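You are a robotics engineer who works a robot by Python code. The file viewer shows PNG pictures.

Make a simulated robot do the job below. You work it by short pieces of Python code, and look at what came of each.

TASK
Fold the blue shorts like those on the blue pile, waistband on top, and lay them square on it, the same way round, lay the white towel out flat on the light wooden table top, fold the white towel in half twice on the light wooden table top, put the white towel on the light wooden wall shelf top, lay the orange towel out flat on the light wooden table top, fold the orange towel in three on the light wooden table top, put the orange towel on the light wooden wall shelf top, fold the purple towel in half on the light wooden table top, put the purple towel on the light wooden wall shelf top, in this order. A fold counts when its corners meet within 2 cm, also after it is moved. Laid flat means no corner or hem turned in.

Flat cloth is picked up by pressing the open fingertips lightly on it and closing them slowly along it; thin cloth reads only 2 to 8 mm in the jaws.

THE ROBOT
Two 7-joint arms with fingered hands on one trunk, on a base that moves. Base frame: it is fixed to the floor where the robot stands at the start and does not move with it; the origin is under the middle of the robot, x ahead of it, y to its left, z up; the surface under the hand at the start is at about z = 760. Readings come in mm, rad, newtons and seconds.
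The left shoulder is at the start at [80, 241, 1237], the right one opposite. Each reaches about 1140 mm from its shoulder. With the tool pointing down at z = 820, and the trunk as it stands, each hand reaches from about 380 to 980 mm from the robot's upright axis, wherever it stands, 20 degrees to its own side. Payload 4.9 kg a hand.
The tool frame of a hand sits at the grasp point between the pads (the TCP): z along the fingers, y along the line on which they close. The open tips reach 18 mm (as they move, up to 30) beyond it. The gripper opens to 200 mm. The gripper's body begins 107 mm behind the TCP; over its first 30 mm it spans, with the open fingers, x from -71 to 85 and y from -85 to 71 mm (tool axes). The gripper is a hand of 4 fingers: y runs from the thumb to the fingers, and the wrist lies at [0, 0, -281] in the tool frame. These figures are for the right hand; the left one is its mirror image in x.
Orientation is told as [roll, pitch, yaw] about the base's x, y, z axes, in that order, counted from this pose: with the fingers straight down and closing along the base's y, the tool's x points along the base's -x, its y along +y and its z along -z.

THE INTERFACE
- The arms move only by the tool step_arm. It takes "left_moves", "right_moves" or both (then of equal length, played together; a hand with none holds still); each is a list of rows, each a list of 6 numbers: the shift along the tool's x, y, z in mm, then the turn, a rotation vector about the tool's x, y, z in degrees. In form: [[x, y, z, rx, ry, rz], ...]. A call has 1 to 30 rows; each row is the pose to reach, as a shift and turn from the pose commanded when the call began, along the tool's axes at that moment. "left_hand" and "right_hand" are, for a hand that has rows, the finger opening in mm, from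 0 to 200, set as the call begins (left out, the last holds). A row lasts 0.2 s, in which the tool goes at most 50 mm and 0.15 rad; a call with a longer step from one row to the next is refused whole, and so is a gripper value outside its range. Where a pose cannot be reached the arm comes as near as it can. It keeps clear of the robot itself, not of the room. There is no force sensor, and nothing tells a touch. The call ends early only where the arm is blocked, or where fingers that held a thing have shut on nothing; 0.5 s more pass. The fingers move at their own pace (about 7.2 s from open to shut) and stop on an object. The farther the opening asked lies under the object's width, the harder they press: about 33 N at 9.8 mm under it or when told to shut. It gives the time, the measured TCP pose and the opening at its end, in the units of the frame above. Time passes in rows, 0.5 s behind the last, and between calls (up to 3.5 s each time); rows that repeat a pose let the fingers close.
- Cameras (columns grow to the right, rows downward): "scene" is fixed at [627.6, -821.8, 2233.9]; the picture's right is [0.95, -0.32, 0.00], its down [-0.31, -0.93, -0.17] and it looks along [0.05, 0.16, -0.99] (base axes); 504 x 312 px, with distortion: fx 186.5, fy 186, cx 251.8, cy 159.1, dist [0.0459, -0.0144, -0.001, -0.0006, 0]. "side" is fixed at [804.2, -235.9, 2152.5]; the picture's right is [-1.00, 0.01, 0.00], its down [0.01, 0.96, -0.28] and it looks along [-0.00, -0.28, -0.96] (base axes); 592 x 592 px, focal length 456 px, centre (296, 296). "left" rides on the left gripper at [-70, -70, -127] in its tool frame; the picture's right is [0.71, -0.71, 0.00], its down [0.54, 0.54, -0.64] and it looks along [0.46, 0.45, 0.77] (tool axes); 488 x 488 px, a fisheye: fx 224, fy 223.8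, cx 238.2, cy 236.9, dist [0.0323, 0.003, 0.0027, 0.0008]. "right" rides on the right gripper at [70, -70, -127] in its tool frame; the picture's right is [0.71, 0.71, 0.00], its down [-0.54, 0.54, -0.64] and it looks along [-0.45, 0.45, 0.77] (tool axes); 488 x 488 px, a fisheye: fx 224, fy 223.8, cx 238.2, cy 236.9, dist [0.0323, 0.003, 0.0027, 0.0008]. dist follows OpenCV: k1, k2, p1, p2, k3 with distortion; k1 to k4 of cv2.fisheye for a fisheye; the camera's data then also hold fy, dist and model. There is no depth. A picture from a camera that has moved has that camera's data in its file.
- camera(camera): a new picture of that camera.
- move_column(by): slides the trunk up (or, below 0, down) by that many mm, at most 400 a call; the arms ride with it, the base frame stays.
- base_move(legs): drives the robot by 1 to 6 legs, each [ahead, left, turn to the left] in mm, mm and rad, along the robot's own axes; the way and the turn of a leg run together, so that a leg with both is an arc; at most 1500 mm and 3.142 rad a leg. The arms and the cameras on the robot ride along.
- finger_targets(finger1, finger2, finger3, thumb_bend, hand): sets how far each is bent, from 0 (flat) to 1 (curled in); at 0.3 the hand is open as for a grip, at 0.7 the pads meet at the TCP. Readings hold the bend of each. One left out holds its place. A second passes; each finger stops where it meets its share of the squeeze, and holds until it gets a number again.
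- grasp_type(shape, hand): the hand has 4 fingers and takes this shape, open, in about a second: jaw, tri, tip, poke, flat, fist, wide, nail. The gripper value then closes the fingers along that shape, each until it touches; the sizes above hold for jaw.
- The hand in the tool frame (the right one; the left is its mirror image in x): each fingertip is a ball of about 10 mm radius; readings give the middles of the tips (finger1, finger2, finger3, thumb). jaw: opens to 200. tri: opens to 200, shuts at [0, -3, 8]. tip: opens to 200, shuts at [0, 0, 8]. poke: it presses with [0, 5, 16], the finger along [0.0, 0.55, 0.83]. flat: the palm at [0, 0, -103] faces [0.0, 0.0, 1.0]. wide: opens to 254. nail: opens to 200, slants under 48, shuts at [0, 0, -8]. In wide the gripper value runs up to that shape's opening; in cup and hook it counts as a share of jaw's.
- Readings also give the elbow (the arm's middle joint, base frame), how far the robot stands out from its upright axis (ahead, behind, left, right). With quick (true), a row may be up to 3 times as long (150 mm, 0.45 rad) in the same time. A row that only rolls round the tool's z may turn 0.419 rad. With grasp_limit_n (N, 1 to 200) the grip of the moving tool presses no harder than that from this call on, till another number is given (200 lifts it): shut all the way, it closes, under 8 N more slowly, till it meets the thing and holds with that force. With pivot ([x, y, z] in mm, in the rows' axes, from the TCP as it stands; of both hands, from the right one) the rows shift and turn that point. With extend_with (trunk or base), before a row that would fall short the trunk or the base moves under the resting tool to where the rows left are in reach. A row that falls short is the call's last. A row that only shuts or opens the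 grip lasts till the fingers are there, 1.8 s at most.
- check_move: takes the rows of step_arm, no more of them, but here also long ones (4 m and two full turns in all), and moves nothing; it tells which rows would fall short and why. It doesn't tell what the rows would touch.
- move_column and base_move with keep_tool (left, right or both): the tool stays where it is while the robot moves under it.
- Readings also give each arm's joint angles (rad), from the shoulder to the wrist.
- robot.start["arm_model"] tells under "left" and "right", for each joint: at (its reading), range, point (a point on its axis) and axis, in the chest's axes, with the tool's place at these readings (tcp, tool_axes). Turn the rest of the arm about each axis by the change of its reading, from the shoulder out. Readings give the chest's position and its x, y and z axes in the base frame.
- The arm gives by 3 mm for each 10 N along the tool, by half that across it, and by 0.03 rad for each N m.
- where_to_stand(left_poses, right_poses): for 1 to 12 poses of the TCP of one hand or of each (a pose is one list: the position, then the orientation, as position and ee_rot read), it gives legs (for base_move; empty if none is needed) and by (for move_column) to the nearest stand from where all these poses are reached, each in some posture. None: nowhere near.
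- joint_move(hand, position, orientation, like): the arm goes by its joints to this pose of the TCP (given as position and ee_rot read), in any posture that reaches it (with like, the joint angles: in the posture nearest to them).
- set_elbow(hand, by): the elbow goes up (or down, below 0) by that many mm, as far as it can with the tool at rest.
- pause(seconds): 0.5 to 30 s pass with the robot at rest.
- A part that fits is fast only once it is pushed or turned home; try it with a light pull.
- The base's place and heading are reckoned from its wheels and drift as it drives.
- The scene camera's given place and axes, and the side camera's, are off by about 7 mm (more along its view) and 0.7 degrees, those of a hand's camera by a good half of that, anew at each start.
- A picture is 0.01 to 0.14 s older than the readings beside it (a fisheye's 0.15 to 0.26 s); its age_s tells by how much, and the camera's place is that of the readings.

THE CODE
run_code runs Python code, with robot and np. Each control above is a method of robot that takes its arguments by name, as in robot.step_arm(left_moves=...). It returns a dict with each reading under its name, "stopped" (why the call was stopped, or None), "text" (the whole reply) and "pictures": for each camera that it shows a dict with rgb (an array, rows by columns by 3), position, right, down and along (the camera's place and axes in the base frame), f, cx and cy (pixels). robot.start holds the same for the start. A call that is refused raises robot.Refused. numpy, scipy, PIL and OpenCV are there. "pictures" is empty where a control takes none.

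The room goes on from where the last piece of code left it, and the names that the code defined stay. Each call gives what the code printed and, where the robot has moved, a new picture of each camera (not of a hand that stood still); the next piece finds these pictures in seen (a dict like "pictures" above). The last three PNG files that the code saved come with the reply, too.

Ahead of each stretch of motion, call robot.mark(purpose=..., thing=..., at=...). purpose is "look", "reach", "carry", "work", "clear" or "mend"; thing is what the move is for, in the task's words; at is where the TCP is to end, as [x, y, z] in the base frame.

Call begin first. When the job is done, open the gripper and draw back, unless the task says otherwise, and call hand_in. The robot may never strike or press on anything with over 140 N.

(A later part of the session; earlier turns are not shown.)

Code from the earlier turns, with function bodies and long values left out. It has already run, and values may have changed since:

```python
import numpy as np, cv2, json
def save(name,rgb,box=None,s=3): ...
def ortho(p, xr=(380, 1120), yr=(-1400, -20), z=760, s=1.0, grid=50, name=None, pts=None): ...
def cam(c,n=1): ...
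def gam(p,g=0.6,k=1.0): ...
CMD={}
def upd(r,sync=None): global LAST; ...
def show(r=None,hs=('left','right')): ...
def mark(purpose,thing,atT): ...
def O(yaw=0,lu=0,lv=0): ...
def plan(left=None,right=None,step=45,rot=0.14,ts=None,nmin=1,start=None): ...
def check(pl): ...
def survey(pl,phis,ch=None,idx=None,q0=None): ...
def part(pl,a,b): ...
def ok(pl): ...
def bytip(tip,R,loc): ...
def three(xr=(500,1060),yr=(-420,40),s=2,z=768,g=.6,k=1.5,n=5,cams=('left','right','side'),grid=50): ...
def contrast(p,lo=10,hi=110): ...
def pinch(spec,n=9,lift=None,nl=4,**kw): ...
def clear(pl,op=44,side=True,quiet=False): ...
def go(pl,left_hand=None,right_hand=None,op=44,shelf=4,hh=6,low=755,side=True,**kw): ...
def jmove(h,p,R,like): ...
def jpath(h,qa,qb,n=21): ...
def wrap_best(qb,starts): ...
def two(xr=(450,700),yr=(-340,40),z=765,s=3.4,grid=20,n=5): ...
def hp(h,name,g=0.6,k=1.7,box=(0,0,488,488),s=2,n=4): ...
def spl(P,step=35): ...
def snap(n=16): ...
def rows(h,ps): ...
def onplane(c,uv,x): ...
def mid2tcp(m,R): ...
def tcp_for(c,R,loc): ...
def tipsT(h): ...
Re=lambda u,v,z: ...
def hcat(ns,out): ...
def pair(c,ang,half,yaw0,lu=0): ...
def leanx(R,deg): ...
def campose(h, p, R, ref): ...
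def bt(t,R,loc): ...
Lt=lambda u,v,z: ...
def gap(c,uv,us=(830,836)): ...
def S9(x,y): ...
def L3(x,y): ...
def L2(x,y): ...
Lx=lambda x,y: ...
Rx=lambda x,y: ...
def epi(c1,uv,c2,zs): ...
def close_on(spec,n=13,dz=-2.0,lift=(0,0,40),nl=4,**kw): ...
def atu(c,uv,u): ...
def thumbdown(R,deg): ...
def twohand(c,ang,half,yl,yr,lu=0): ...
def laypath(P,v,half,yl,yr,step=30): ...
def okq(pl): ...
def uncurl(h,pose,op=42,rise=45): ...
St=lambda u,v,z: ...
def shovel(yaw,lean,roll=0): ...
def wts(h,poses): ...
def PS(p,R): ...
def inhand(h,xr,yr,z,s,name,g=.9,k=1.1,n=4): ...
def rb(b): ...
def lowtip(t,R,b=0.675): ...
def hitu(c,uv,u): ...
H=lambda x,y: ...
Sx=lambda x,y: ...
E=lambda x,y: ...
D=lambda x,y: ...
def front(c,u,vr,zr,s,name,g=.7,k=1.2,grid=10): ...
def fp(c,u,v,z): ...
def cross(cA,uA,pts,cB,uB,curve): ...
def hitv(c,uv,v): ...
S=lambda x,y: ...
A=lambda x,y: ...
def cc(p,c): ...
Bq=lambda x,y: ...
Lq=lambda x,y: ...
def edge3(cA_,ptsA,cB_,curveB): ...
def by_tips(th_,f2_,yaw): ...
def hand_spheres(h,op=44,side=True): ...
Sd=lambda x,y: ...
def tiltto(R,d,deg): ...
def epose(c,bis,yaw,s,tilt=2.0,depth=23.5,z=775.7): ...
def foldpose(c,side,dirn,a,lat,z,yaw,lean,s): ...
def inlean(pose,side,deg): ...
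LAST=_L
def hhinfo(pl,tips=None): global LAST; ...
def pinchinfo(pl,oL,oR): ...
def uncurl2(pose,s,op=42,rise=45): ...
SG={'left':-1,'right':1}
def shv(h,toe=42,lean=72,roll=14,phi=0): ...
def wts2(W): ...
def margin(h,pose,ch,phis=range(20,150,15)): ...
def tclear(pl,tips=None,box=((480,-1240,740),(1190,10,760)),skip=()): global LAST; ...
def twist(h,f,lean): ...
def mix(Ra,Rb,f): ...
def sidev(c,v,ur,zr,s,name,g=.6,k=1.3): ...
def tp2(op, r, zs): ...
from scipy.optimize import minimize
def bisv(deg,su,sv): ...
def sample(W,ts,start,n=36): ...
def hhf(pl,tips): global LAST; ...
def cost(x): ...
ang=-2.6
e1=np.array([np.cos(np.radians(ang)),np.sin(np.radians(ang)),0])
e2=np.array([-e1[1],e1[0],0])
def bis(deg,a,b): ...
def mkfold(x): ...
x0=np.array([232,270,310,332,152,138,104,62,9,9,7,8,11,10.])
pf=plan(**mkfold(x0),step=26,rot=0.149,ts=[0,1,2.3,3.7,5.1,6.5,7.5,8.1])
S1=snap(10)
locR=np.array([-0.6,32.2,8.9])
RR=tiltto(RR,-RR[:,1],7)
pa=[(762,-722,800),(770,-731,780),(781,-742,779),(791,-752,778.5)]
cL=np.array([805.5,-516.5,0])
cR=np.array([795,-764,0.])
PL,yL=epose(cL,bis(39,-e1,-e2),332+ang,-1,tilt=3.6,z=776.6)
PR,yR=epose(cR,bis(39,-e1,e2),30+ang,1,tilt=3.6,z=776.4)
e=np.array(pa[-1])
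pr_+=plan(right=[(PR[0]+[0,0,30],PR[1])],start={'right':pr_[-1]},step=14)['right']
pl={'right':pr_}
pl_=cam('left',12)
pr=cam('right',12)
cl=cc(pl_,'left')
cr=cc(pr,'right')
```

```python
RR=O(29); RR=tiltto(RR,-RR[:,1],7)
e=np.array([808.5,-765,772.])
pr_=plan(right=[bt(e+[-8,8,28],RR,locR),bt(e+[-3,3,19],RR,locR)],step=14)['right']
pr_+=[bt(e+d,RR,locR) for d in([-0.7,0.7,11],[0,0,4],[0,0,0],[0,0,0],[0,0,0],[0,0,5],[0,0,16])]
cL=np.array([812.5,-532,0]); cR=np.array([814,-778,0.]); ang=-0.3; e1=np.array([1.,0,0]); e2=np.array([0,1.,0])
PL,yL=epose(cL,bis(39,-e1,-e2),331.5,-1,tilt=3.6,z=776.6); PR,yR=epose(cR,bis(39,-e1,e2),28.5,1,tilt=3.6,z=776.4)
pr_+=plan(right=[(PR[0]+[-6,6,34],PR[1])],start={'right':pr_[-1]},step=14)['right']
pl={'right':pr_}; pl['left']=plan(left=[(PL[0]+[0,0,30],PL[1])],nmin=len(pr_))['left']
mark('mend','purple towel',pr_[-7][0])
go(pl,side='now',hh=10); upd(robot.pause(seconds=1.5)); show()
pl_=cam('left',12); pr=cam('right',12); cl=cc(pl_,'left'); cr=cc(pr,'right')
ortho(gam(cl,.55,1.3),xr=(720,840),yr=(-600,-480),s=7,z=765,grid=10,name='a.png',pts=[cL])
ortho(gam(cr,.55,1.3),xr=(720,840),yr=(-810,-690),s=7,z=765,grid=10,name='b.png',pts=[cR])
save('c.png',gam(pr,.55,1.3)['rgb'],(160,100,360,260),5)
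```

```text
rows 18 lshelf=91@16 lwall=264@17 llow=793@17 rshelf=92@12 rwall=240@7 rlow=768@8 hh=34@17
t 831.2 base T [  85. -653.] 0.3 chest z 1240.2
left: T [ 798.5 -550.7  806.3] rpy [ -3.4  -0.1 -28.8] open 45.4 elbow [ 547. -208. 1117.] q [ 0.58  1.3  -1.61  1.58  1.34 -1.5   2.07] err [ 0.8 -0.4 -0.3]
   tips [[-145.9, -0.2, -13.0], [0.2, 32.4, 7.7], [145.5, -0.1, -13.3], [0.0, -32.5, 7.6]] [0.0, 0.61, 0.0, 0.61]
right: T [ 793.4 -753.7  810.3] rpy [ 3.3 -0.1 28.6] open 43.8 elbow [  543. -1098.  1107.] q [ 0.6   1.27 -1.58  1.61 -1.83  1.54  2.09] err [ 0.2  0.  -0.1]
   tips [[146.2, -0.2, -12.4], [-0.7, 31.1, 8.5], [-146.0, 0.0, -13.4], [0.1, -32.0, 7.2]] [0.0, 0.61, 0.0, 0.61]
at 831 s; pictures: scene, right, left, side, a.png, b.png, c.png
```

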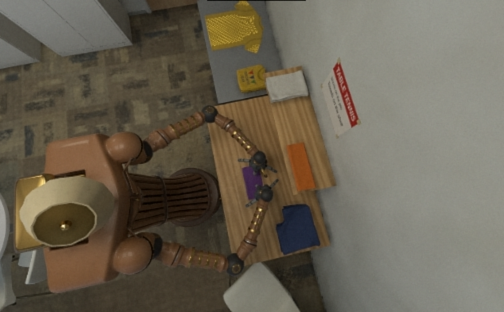

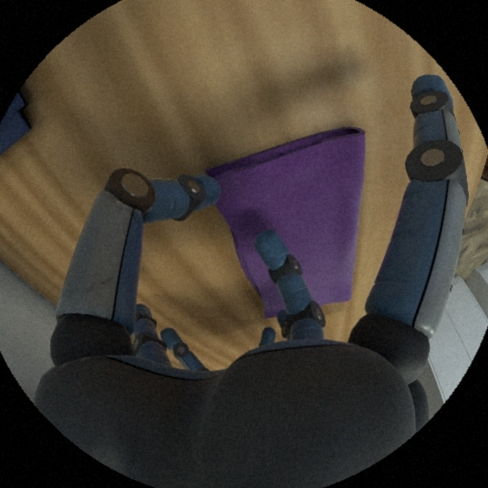

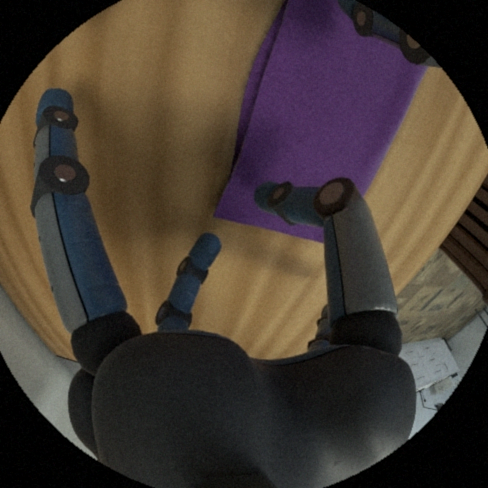

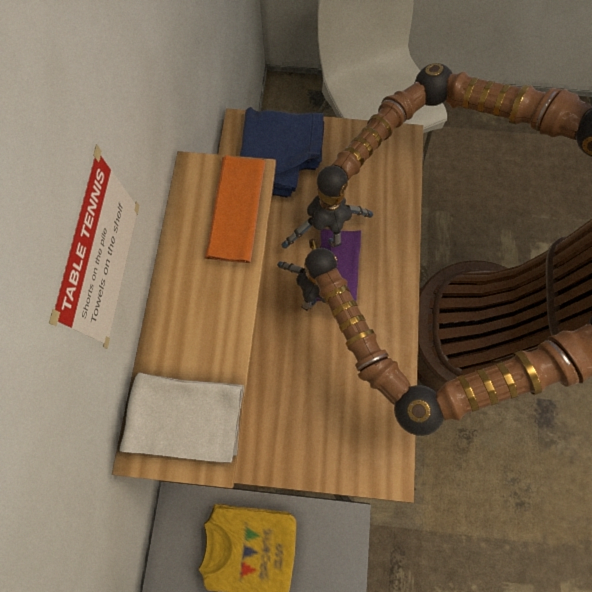

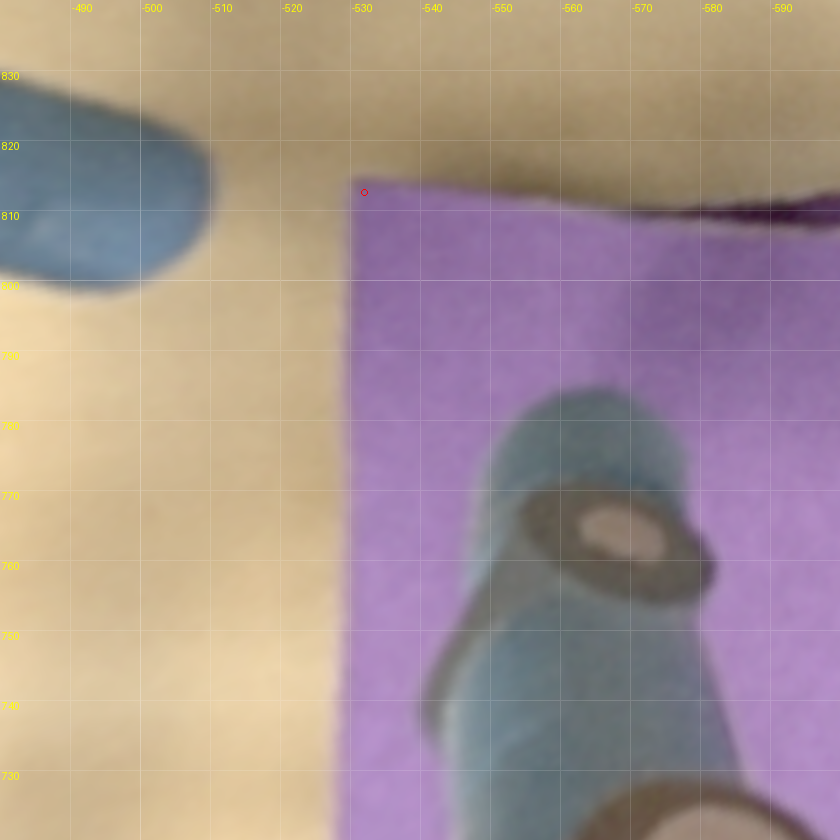

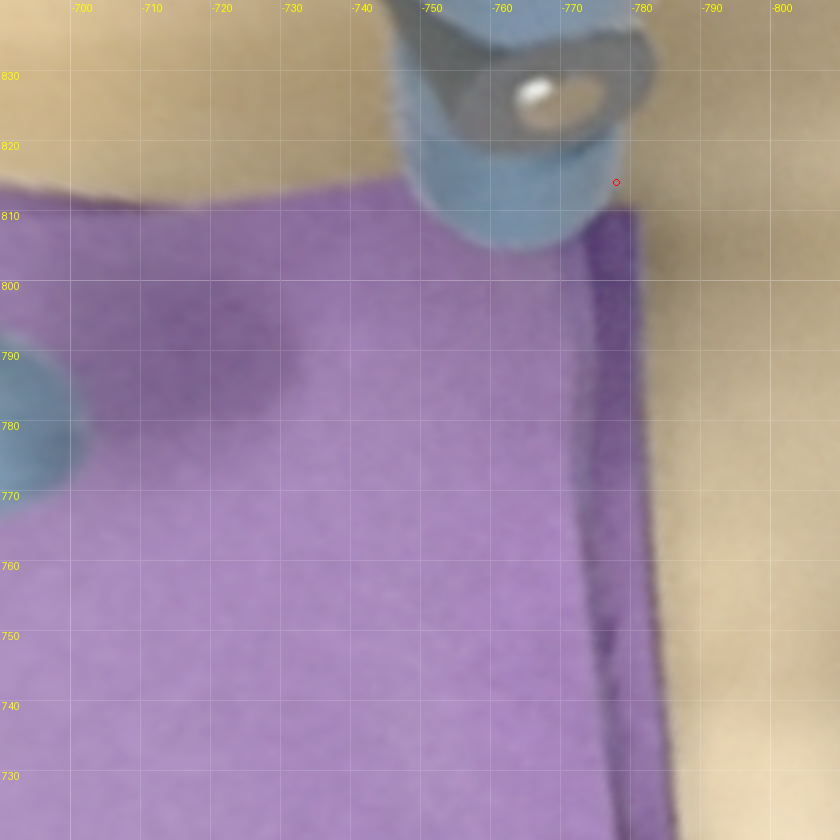

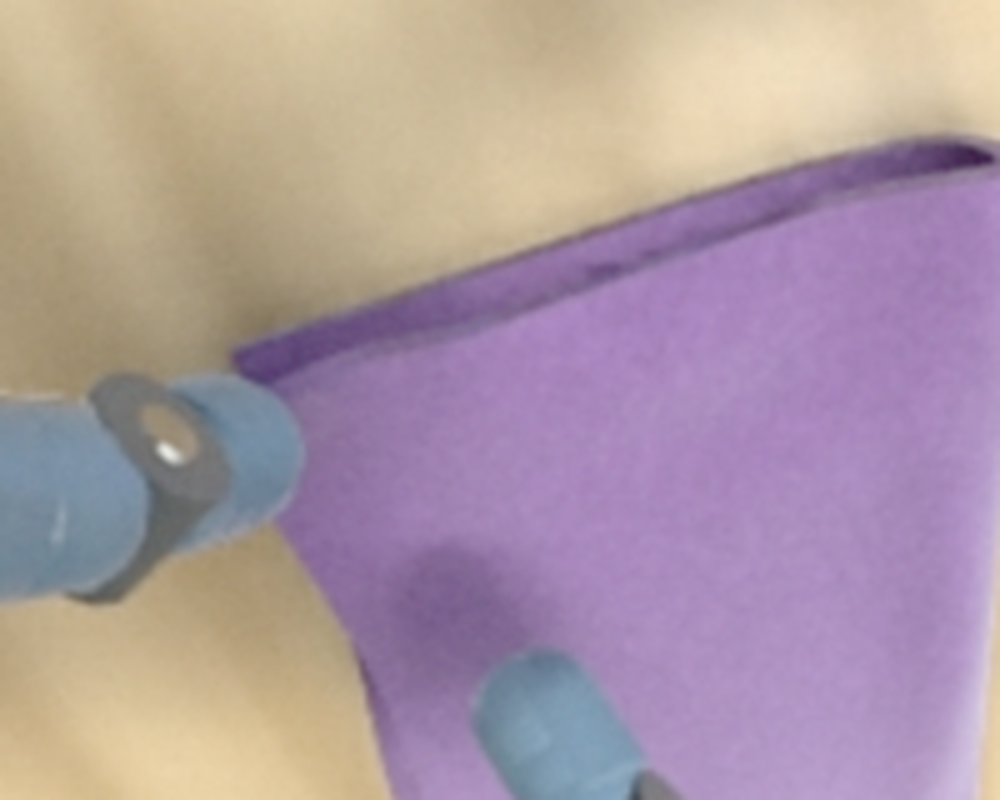

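```python
cL=np.array([810.5,-531,0]); cR=np.array([810.7,-779,0.])
PL,yL=epose(cL,bis(39,-e1,-e2),332,-1,tilt=4.4,z=777.1); PR,yR=epose(cR,bis(39,-e1,e2),28,1,tilt=4.4,z=776.9)
print(hhinfo({'left':[(PL[0]+yL*22,PL[1])],'right':[(PR[0]+yR*22,PR[1])]},{'left':[[-146,0,-13],[0,0,6],[146,0,-13],[0,-22,6]],'right':[[146,0,-13],[0,22,6],[-146,0,-13],[0,0,6]]}))
pl=plan(left=[(PL[0]+[0,0,20],PL[1])],right=[(PR[0]+[0,0,20],PR[1])],nmin=3)
for h,P_ in(('left',PL),('right',PR)): pl[h]+=[(P_[0]+[0,0,dz],P_[1]) for dz in(12,5,0)]
mark('reach','purple towel',PR[0])
go(pl,left_hand=56,right_hand=56,op=56)
mark('carry','purple towel',(1000,-450,1150))
close_on({'left':yL*21,'right':yR*21},n=13,dz=-1.5,lift=(-6,0,30),nl=3); show()
pl_=cam('left',8); pr=cam('right',8)
save('a.png',gam(pl_,.5,1.25)['rgb'],(150,130,330,310),5)
save('b.png',gam(pr,.5,1.25)['rgb'],(150,130,330,310),5)
```

```text
[(6, 40, 31)]
rows 6 lshelf=92@0 lwall=264@0 llow=756@5 rshelf=92@2 rwall=265@5 rlow=756@5 hh=37@0
t 836.5 base T [  85. -653.] 0.3 chest z 1239.9
left: T [ 781.  -567.7  804.9] rpy [ -4.4   0.1 -27.9] open 16.6 elbow [ 546. -210. 1112.] q [ 0.58  1.29 -1.62  1.62  1.34 -1.5   2.13] err [ 1.2  0.2 -0.5]
   tips [[-126.5, -0.2, 0.8], [0.0, -3.5, 5.5], [126.6, 0.1, 0.4], [-0.9, -26.3, 6.2]] [0.18, 0.73, 0.19, 0.62]
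right: T [ 780.  -741.8  805.4] rpy [ 4.3 -0.2 28.1] open 15.4 elbow [  540. -1097.  1097.] q [ 0.6   1.25 -1.58  1.64 -1.84  1.54  2.12] err [-0.1  0.4  0.2]
   tips [[120.1, 0.2, 3.5], [-0.2, 22.0, 4.1], [-129.8, -0.2, 0.1], [-0.1, 2.0, 4.8]] [0.23, 0.67, 0.16, 0.7]
at 837 s; pictures: scene, right, left, side, a.png, b.png
```

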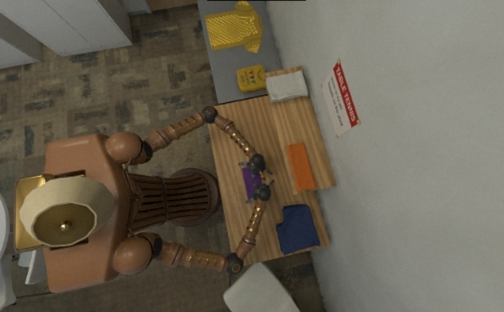

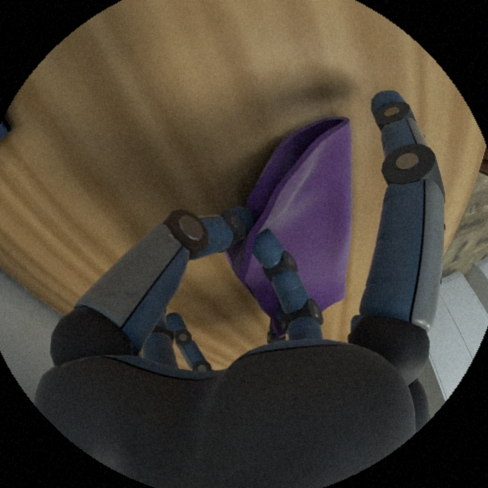

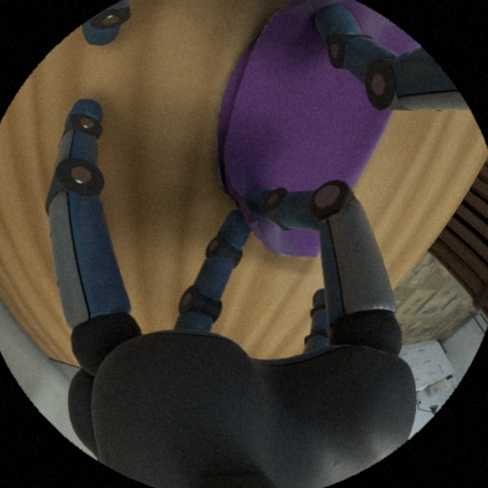

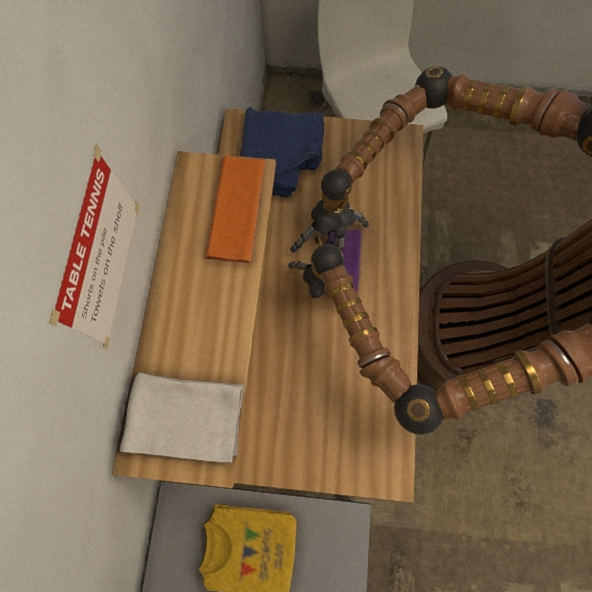

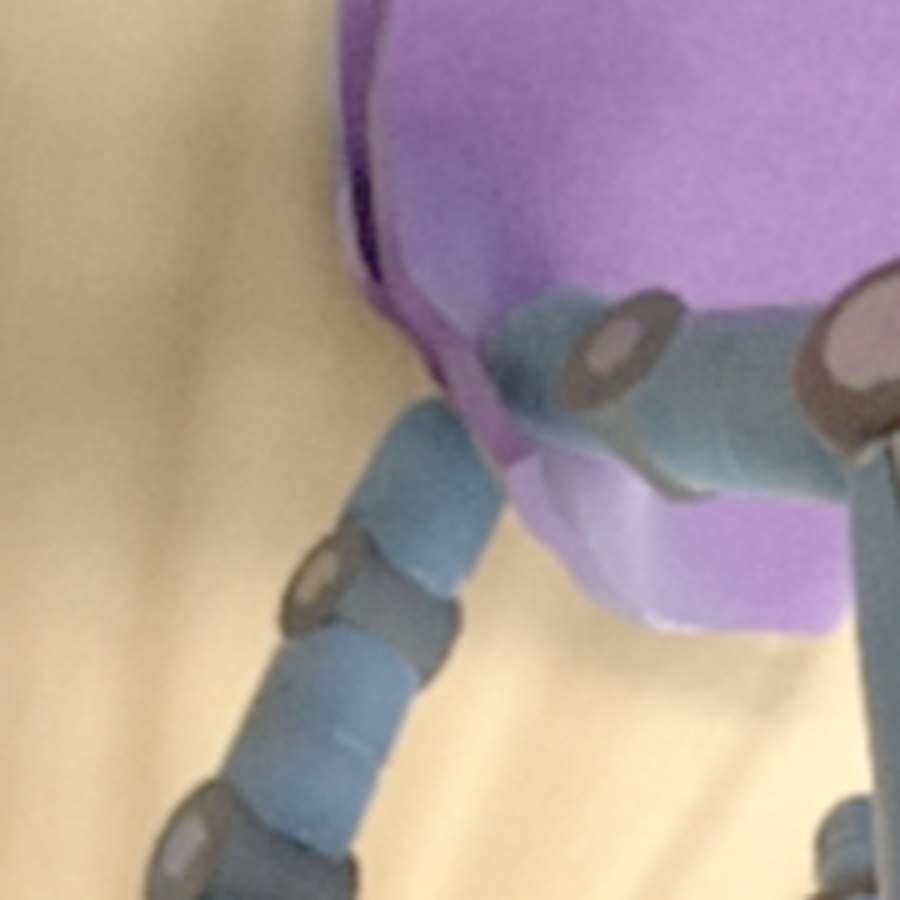

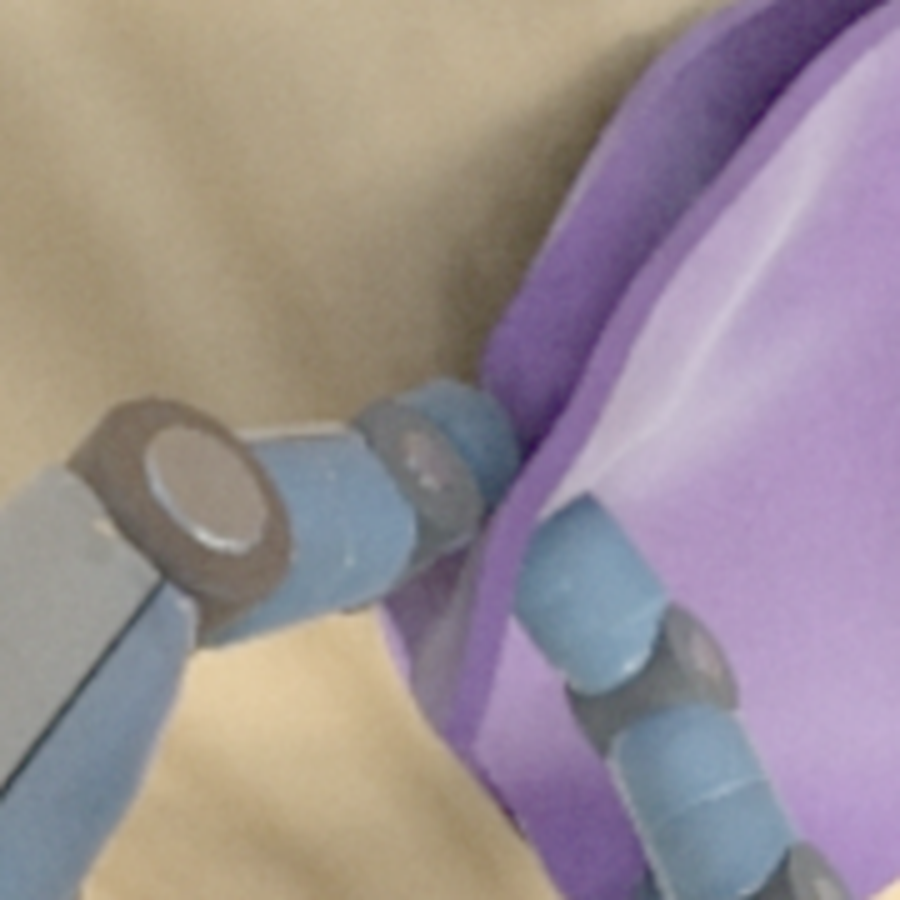

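```python
pl_=cam('left',30); pr=cam('right',30); cl=cc(pl_,'left'); cr=cc(pr,'right')
save('a.png',gam(pl_,.45,1.4)['rgb'],(205,150,295,250),10)
save('b.png',gam(pr,.45,1.4)['rgb'],(205,170,305,300),8)
save('c.png',gam(pl_,.45,1.4)['rgb'],(210,0,400,140),5)
print(cl['position'],cr['position'],tipsT('left'),tipsT('right'))
```

```text
[ 816.50871482 -656.81074533  941.64462679] [ 755.80353106 -841.05393124  924.57072218] [[ 892.7 -627.1  803.9]
 [ 779.2 -571.1  799.7]
 [ 669.2 -508.3  804.7]
 [ 769.3 -591.7  800.7]] [[ 673.8 -798.   801.6]
 [ 769.7 -722.1  803. ]
 [ 894.6 -680.9  805.7]
 [ 779.  -739.7  800.8]]
at 837 s; pictures: a.png, b.png, c.png
```

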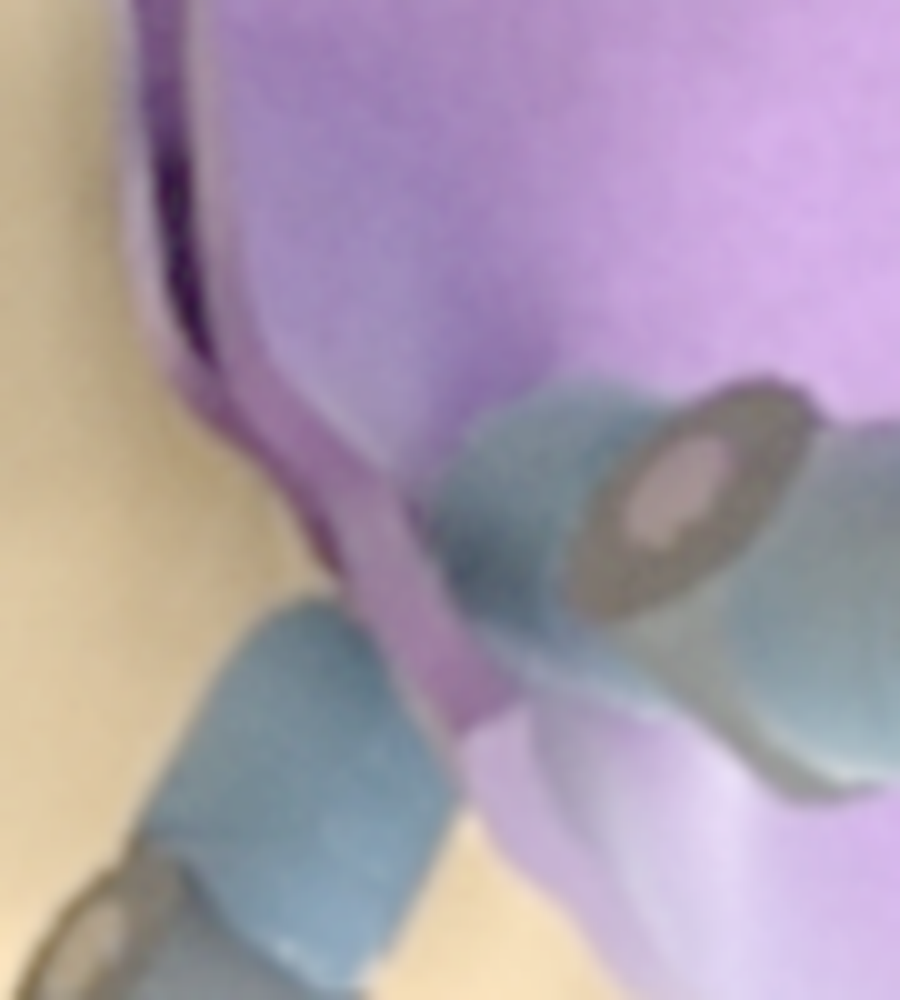

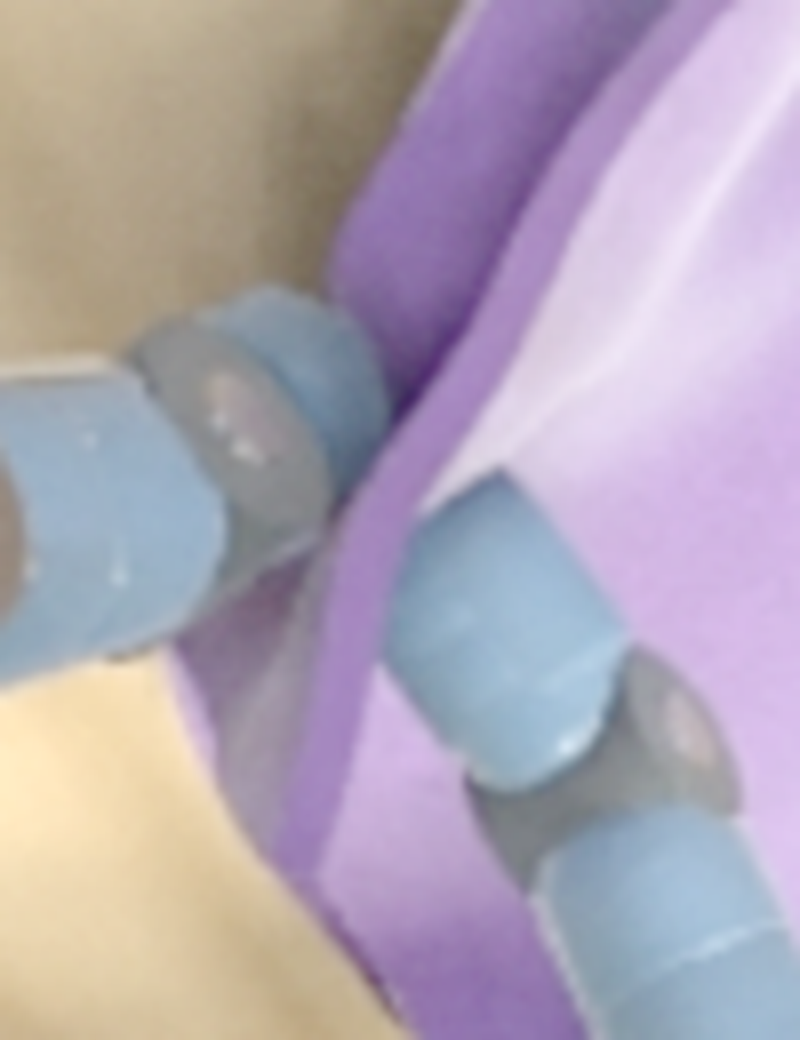

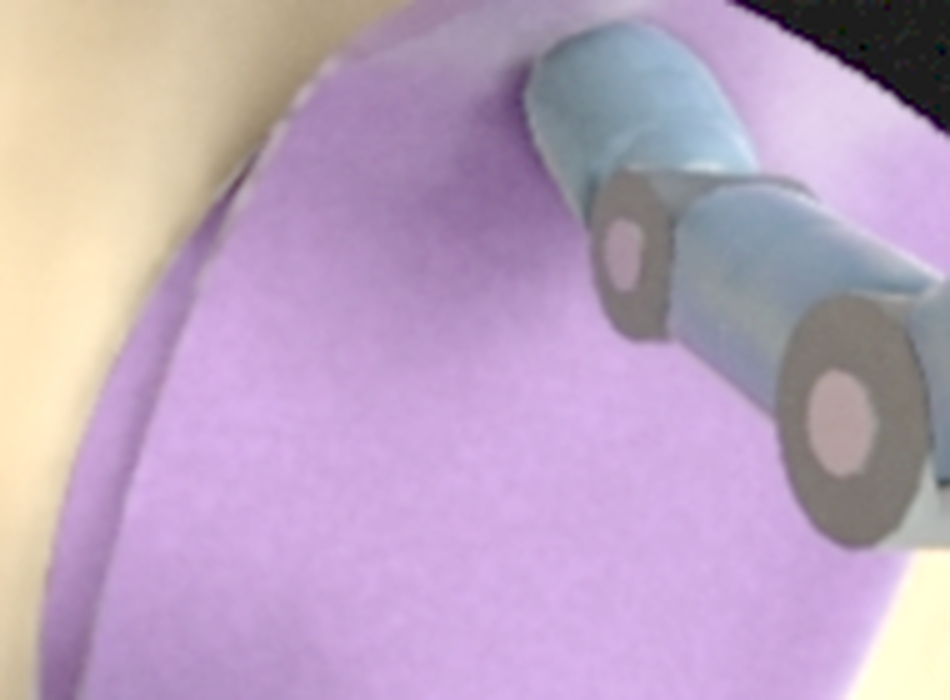

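```python
PO={'left':np.array([-0.4,-14.9,5.8]),'right':np.array([0,12,4.5])}
q0={h:CMD[h][0]+CMD[h][1]@PO[h] for h in SG}; print(q0)
vc=(q0['left'][1]+q0['right'][1])/2
def hang(h,u,w,z,yaw,k=0,lu=0,ln=0,vc_=None):
    side=e2*(-SG[h]); s=-1 if h=='left' else 1
    R=O(yaw); R=tiltto(R,-s*R[:,1],ln); R=tiltto(R,-side,k); R=tiltto(R,[1,0,0],lu)
    return bt(np.array([u,vc if vc_ is None else vc_,z])+side*w/2,R,PO[h])
W={'left':[hang('left',752,160,836,328,3),hang('left',720,170,868,318,6),hang('left',705,175,900,305,8)],
   'right':[hang('right',752,160,836,28,3),hang('right',720,170,868,28,5),hang('right',705,175,900,29,7)]}
pl=plan(**W,step=20); print([x[0] for x in hhinfo(pl)])
go(pl,side='now',hh=5); show()
pl_=cam('left',10); pr=cam('right',10); cl=cc(pl_,'left'); cr=cc(pr,'right')
save('a.png',gam(pl_,.5,1.3)['rgb'],(150,30,370,290),4)
save('b.png',gam(pr,.5,1.3)['rgb'],(170,130,350,350),4.5)
```

```text
{'left': array([ 773.02183618, -581.50264906,  800.72020756]), 'right': array([ 774.27293472, -731.32620156,  801.59389095])}
[7, 8, 10, 16, 23, 29, 31, 29, 27, 27]
rows 10 lshelf=114@0 lwall=303@0 llow=804@0 rshelf=112@0 rwall=298@0 rlow=802@0 hh=7@0
t 839.0 base T [  85. -653.] 0.3 chest z 1240.7
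left: T [ 717.5 -560.2  904.7] rpy [ -4.8  -6.5 -54.5] open 16.6 elbow [ 523. -154. 1154.] q [ 0.72  1.37 -1.54  1.92  1.44 -1.53  1.81] err [ 0.5 -0.9  0.2]
   tips [[-115.6, 0.4, 6.1], [1.1, -3.2, 4.4], [116.8, 0.2, 5.5], [-0.9, -26.3, 6.2]] [0.26, 0.73, 0.26, 0.62]
right: T [ 710.2 -753.9  902.4] rpy [ 6.1 -3.3 28.9] open 15.4 elbow [  515. -1153.  1127.] q [ 0.74  1.31 -1.5   1.95 -1.75  1.62  2.26] err [-0.6  1.  -0.8]
   tips [[116.8, 0.3, 7.6], [-0.4, 22.8, 4.3], [-129.8, -0.2, 0.1], [-0.1, 2.0, 4.8]] [0.26, 0.67, 0.16, 0.7]
at 839 s; pictures: scene, right, left, side, a.png, b.png
```

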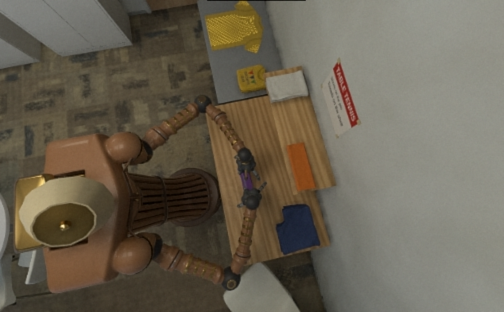

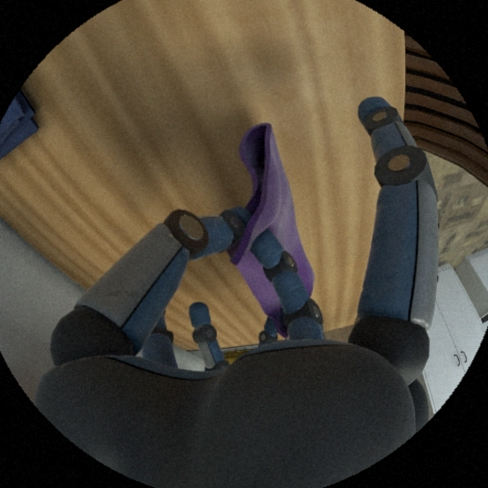

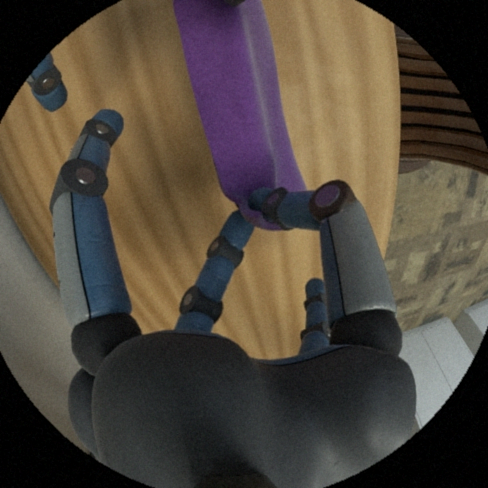

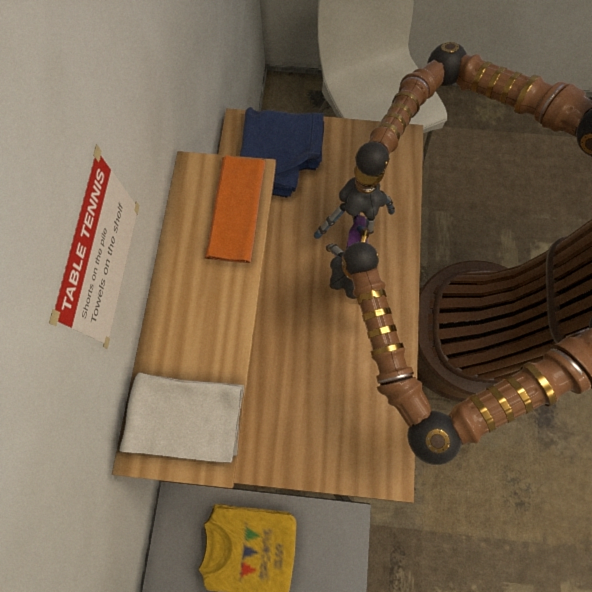

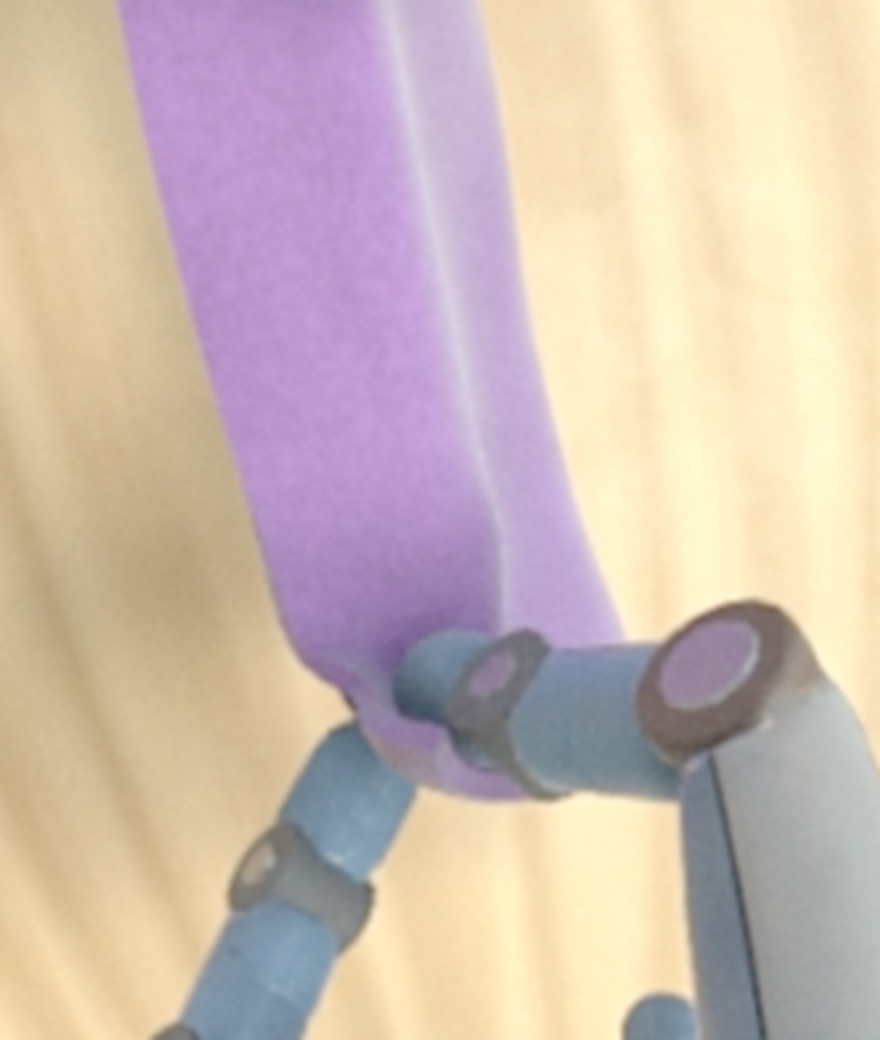

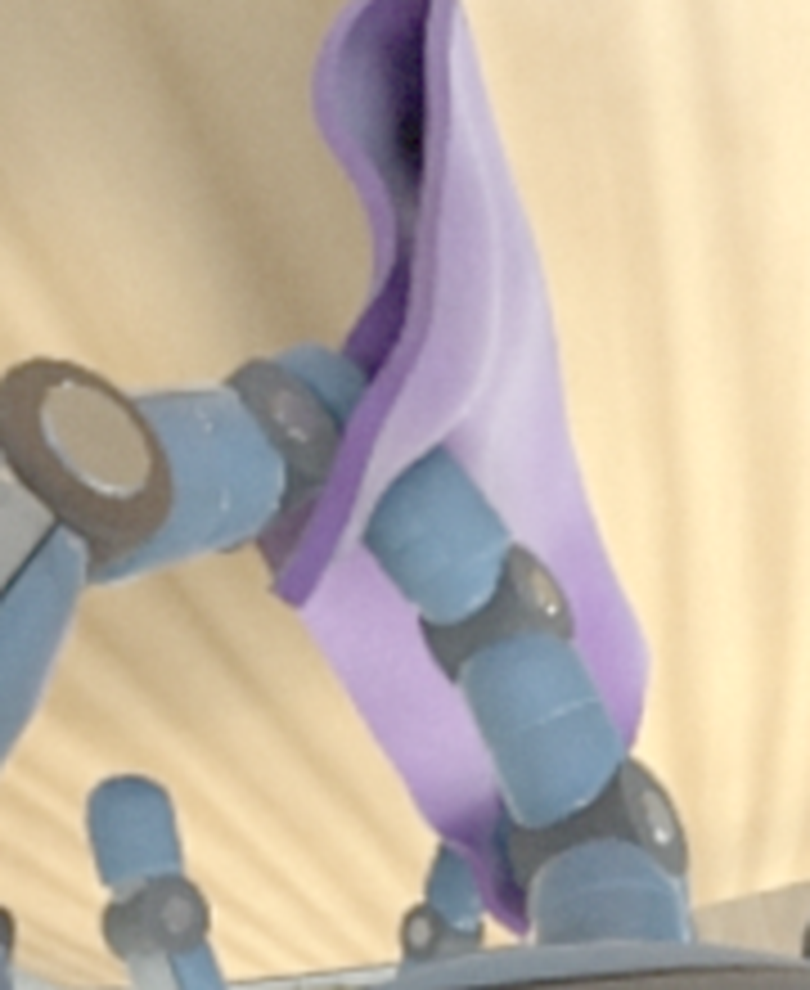

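```python
TN={h:LAST[h+'_fingertips'] for h in SG}
us=[712,724,742,765,790,805]; zs=[950,1020,1090,1160,1225,1262]; lus=[2,5,9,13,17,20]
def mkrise(x):
    yl=[x[0],x[1],x[2],x[3],208,208]; yr=[x[4],x[5],x[6],x[7],x[8],150]
    kl=[x[9],x[10],x[11],6,3,2]; kr=[8,x[12],x[13],x[14],6,2]
    return {h:[hang(h,u,176,z,y,k,lu) for u,z,y,k,lu in zip(us,zs,ys,ks,lus)] for h,ys,ks in(('left',yl,kl),('right',yr,kr))}
tsR=[0,1,2.1,3.2,4.3,5.4,6.2]
def cost(x):
    d=hhf(sample(mkrise(x),tsR,CMD,44),TN); yl=np.r_[305,x[:4],208]; yr=np.r_[29,x[4:9],150]
    return np.log(np.exp(-d/3).sum())*3+0.006*((x[9:]-9)**2).sum()+0.0012*((np.diff(yl)**2).sum()+(np.diff(yr)**2).sum())
x1=np.array([275,243,216,208,30,42,72,106,136,9,9,7,9,11,10.])
print(hhf(sample(mkrise(x1),tsR,CMD,44),TN).round())
res=minimize(cost,x1,method='L-BFGS-B',bounds=[(262,290),(225,260),(200,235),(198,215),(26,45),(28,65),(55,95),(85,125),(120,150)]+[(6,16)]*6,options=dict(maxiter=25,eps=.5))
print(res.x.round()); print(hhf(sample(mkrise(res.x),tsR,CMD,44),TN).round())
pf=plan(**mkrise(res.x),step=40,rot=0.149,ts=tsR); clear(pf,side='now'); check(pf)
```

```text
[38. 40. 44. 49. 53. 46. 39. 32. 27. 24. 22. 21. 23. 26. 30. 35. 41. 46. 36. 27. 18. 11.  6.  1. -3. -3.  2.  6. 13. 22. 30. 27. 20. 14.  8.  1. -3. -4. -2.  0.  4.  8. 12. 16.]
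[281. 258. 235. 215.  45.  65.  90. 114. 120.   9.   9.   9.   9.   9.   6.]
[34. 32. 32. 32. 32. 33. 33. 33. 34. 35. 36. 37. 36. 35. 35. 35. 30. 26. 22. 19. 16. 15. 15. 18. 22. 24. 22. 19. 17. 16. 15. 16. 16. 17. 17. 17. 17. 15. 12.  6. -1. -3.  3. 16.]
rows 25 lshelf=80@15 lwall=281@24 llow=885@0 rshelf=117@16 rwall=283@24 rlow=888@0 hh=-2@21
every row is in reach
left fingertips at the last pose, as now bent (base frame): [[645.0, -708.0, 1232.0], [745.0, -660.0, 1265.0], [848.0, -620.0, 1298.0], [737.0, -640.0, 1260.0]]
right fingertips at the last pose, as now bent (base frame): [[816.0, -882.0, 1295.0], [714.0, -833.0, 1261.0], [627.0, -740.0, 1233.0], [726.0, -816.0, 1264.0]]
at 839 s; pictures: scene, side
```

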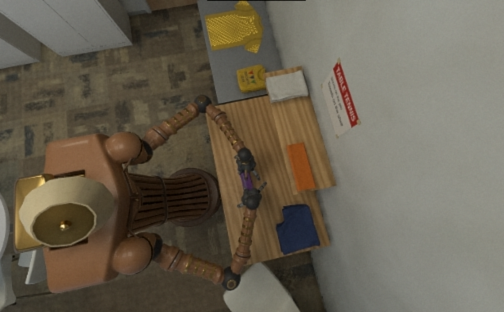

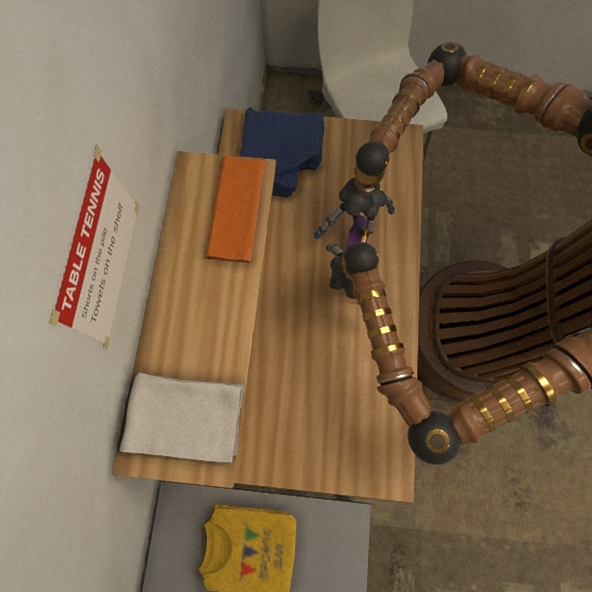

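```python
def mkrise(x):
    yl=[x[0],x[1],x[2],x[3],x[15],206]; yr=[x[4],x[5],x[6],x[7],x[8],153]
    kl=[x[9],x[10],x[11],6,3,2]; kr=[8,x[12],x[13],x[14],6,2]
    ll=[2,5,9+x[16]*.5,13+x[16],17+x[16],20+x[16]*.5]; lr=[2,5,9-x[16]*.5,13-x[16],17-x[16],20-x[16]*.5]
    return {h:[hang(h,u,176,z,y,k,lu) for u,z,y,k,lu in zip(us,zs,ys,ks,ls)] for h,ys,ks,ls in(('left',yl,kl,ll),('right',yr,kr,lr))}
def cost(x):
    d=hhf(sample(mkrise(x),tsR,CMD,50),TN); yl=np.r_[305,x[:4],x[15],206]; yr=np.r_[29,x[4:9],153]
    return np.log(np.exp(-d/3).sum())*3+0.006*((x[9:15]-9)**2).sum()+0.0008*((np.diff(yl)**2).sum()+(np.diff(yr)**2).sum())+0.02*x[16]**2
best=None
for dl in(5,-5):
    x1=np.array([278,250,224,208,40,60,86,112,136,9,9,8,9,10,9.,202,dl])
    res=minimize(cost,x1,method='L-BFGS-B',bounds=[(262,290),(225,265),(200,240),(198,220),(26,50),(28,70),(55,100),(85,130),(120,153)]+[(6,16)]*6+[(196,212),(-9,9)],options=dict(maxiter=25,eps=.5))
    print(res.x.round(),res.fun); print(hhf(sample(mkrise(res.x),tsR,CMD,50),TN).round())
    if best is None or res.fun<best.fun: best=res
pf=plan(**mkrise(best.x),step=40,rot=0.149,ts=tsR); clear(pf,side='now'); print(okq(pf))
```

```text
[279. 261. 236. 198.  44.  64.  94. 115. 150.   8.  10.  13.  11.  16.  12. 196.   3.] -9.371057742461735
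[34. 34. 34. 35. 35. 37. 37. 37. 37. 37. 37. 37. 37. 37. 36. 36. 35. 35. 34. 32. 29. 27. 26. 25. 26. 27. 28. 28. 28. 28. 29. 30. 31. 32. 34. 29. 23. 20. 20. 23. 27. 32. 34. 32. 30. 28. 27. 26. 25.
 23.]
[279. 261. 237. 198.  44.  63.  94. 116. 150.   8.  10.  14.  11.  16.  11. 196.   3.] -9.396491217194159
[35. 34. 35. 35. 36. 37. 37. 37. 38. 38. 38. 38. 39. 39. 38. 37. 36. 36. 35. 32. 29. 27. 26. 26. 26. 26. 28. 29. 29. 29. 29. 31. 31. 32. 33. 28. 23. 20. 20. 23. 27. 32. 34. 32. 31. 29. 27. 26. 25.
 23.]
rows 42 lshelf=74@25 lwall=281@41 llow=883@0 rshelf=96@29 rwall=280@41 rlow=886@0 hh=20@29
True
at 839 s; pictures: scene, side
```

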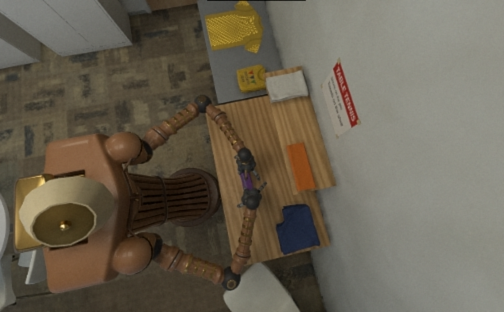

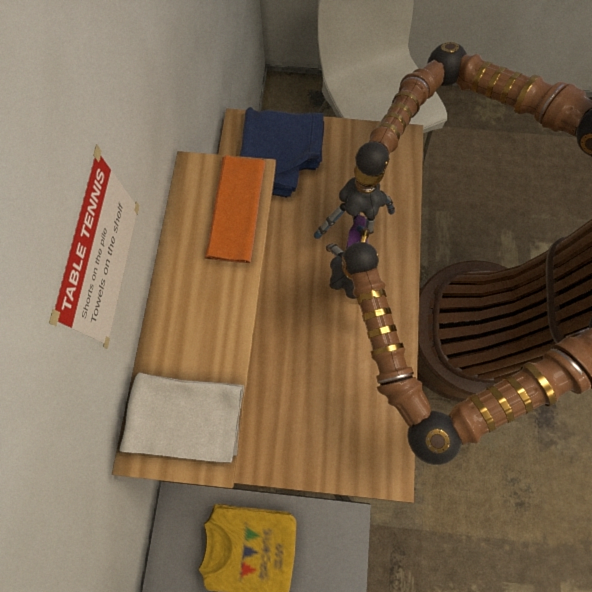

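```python
us=[706,709,714,726,762,805]; zs=[912,926,946,985,1095,1262]
Wr=mkrise(best.x)
pf=plan(**Wr,step=42,rot=0.149,ts=[0,1.15,2.0,3.2,4.6,6.0,7.3])
go(pf,side='now',hh=10); show()
pl_=cam('left',10); pr=cam('right',10); cl=cc(pl_,'left'); cr=cc(pr,'right')
save('a.png',gam(pl_,.5,1.3)['rgb'],(90,90,340,320),4)
save('b.png',gam(pr,.5,1.3)['rgb'],(80,100,330,330),4)
```

```text
rows 39 lshelf=60@29 lwall=281@38 llow=882@0 rshelf=59@30 rwall=280@38 rlow=885@0 hh=21@25
t 848.0 base T [  85. -653.] 0.3 chest z 1240.0
left: T [ 809.6 -582.8 1270.5] rpy [  11.7   18.2 -152.9] open 16.6 elbow [ 533. -214. 1408.] q [ 0.58  1.92 -1.23  1.7   1.64 -1.66  0.04] err [ 0.5 -1.4  0.1]
   tips [[-115.6, 0.4, 6.1], [5.8, -5.1, 4.1], [116.8, 0.2, 5.5], [-0.3, -25.3, 5.1]] [0.26, 0.74, 0.26, 0.62]
right: T [ 807.3 -731.3 1268.5] rpy [-10.3  15.2 152.3] open 15.0 elbow [  539. -1091.  1394.] q [ 0.58  1.89 -1.2   1.67 -1.49  1.73  0.03] err [-1.3  2.6  0.2]
   tips [[116.8, 0.3, 7.6], [-5.5, 21.2, 3.3], [-129.8, -0.2, 0.1], [-0.6, 2.2, 4.0]] [0.26, 0.67, 0.16, 0.7]
at 848 s; pictures: scene, right, left, side, a.png, b.png
```

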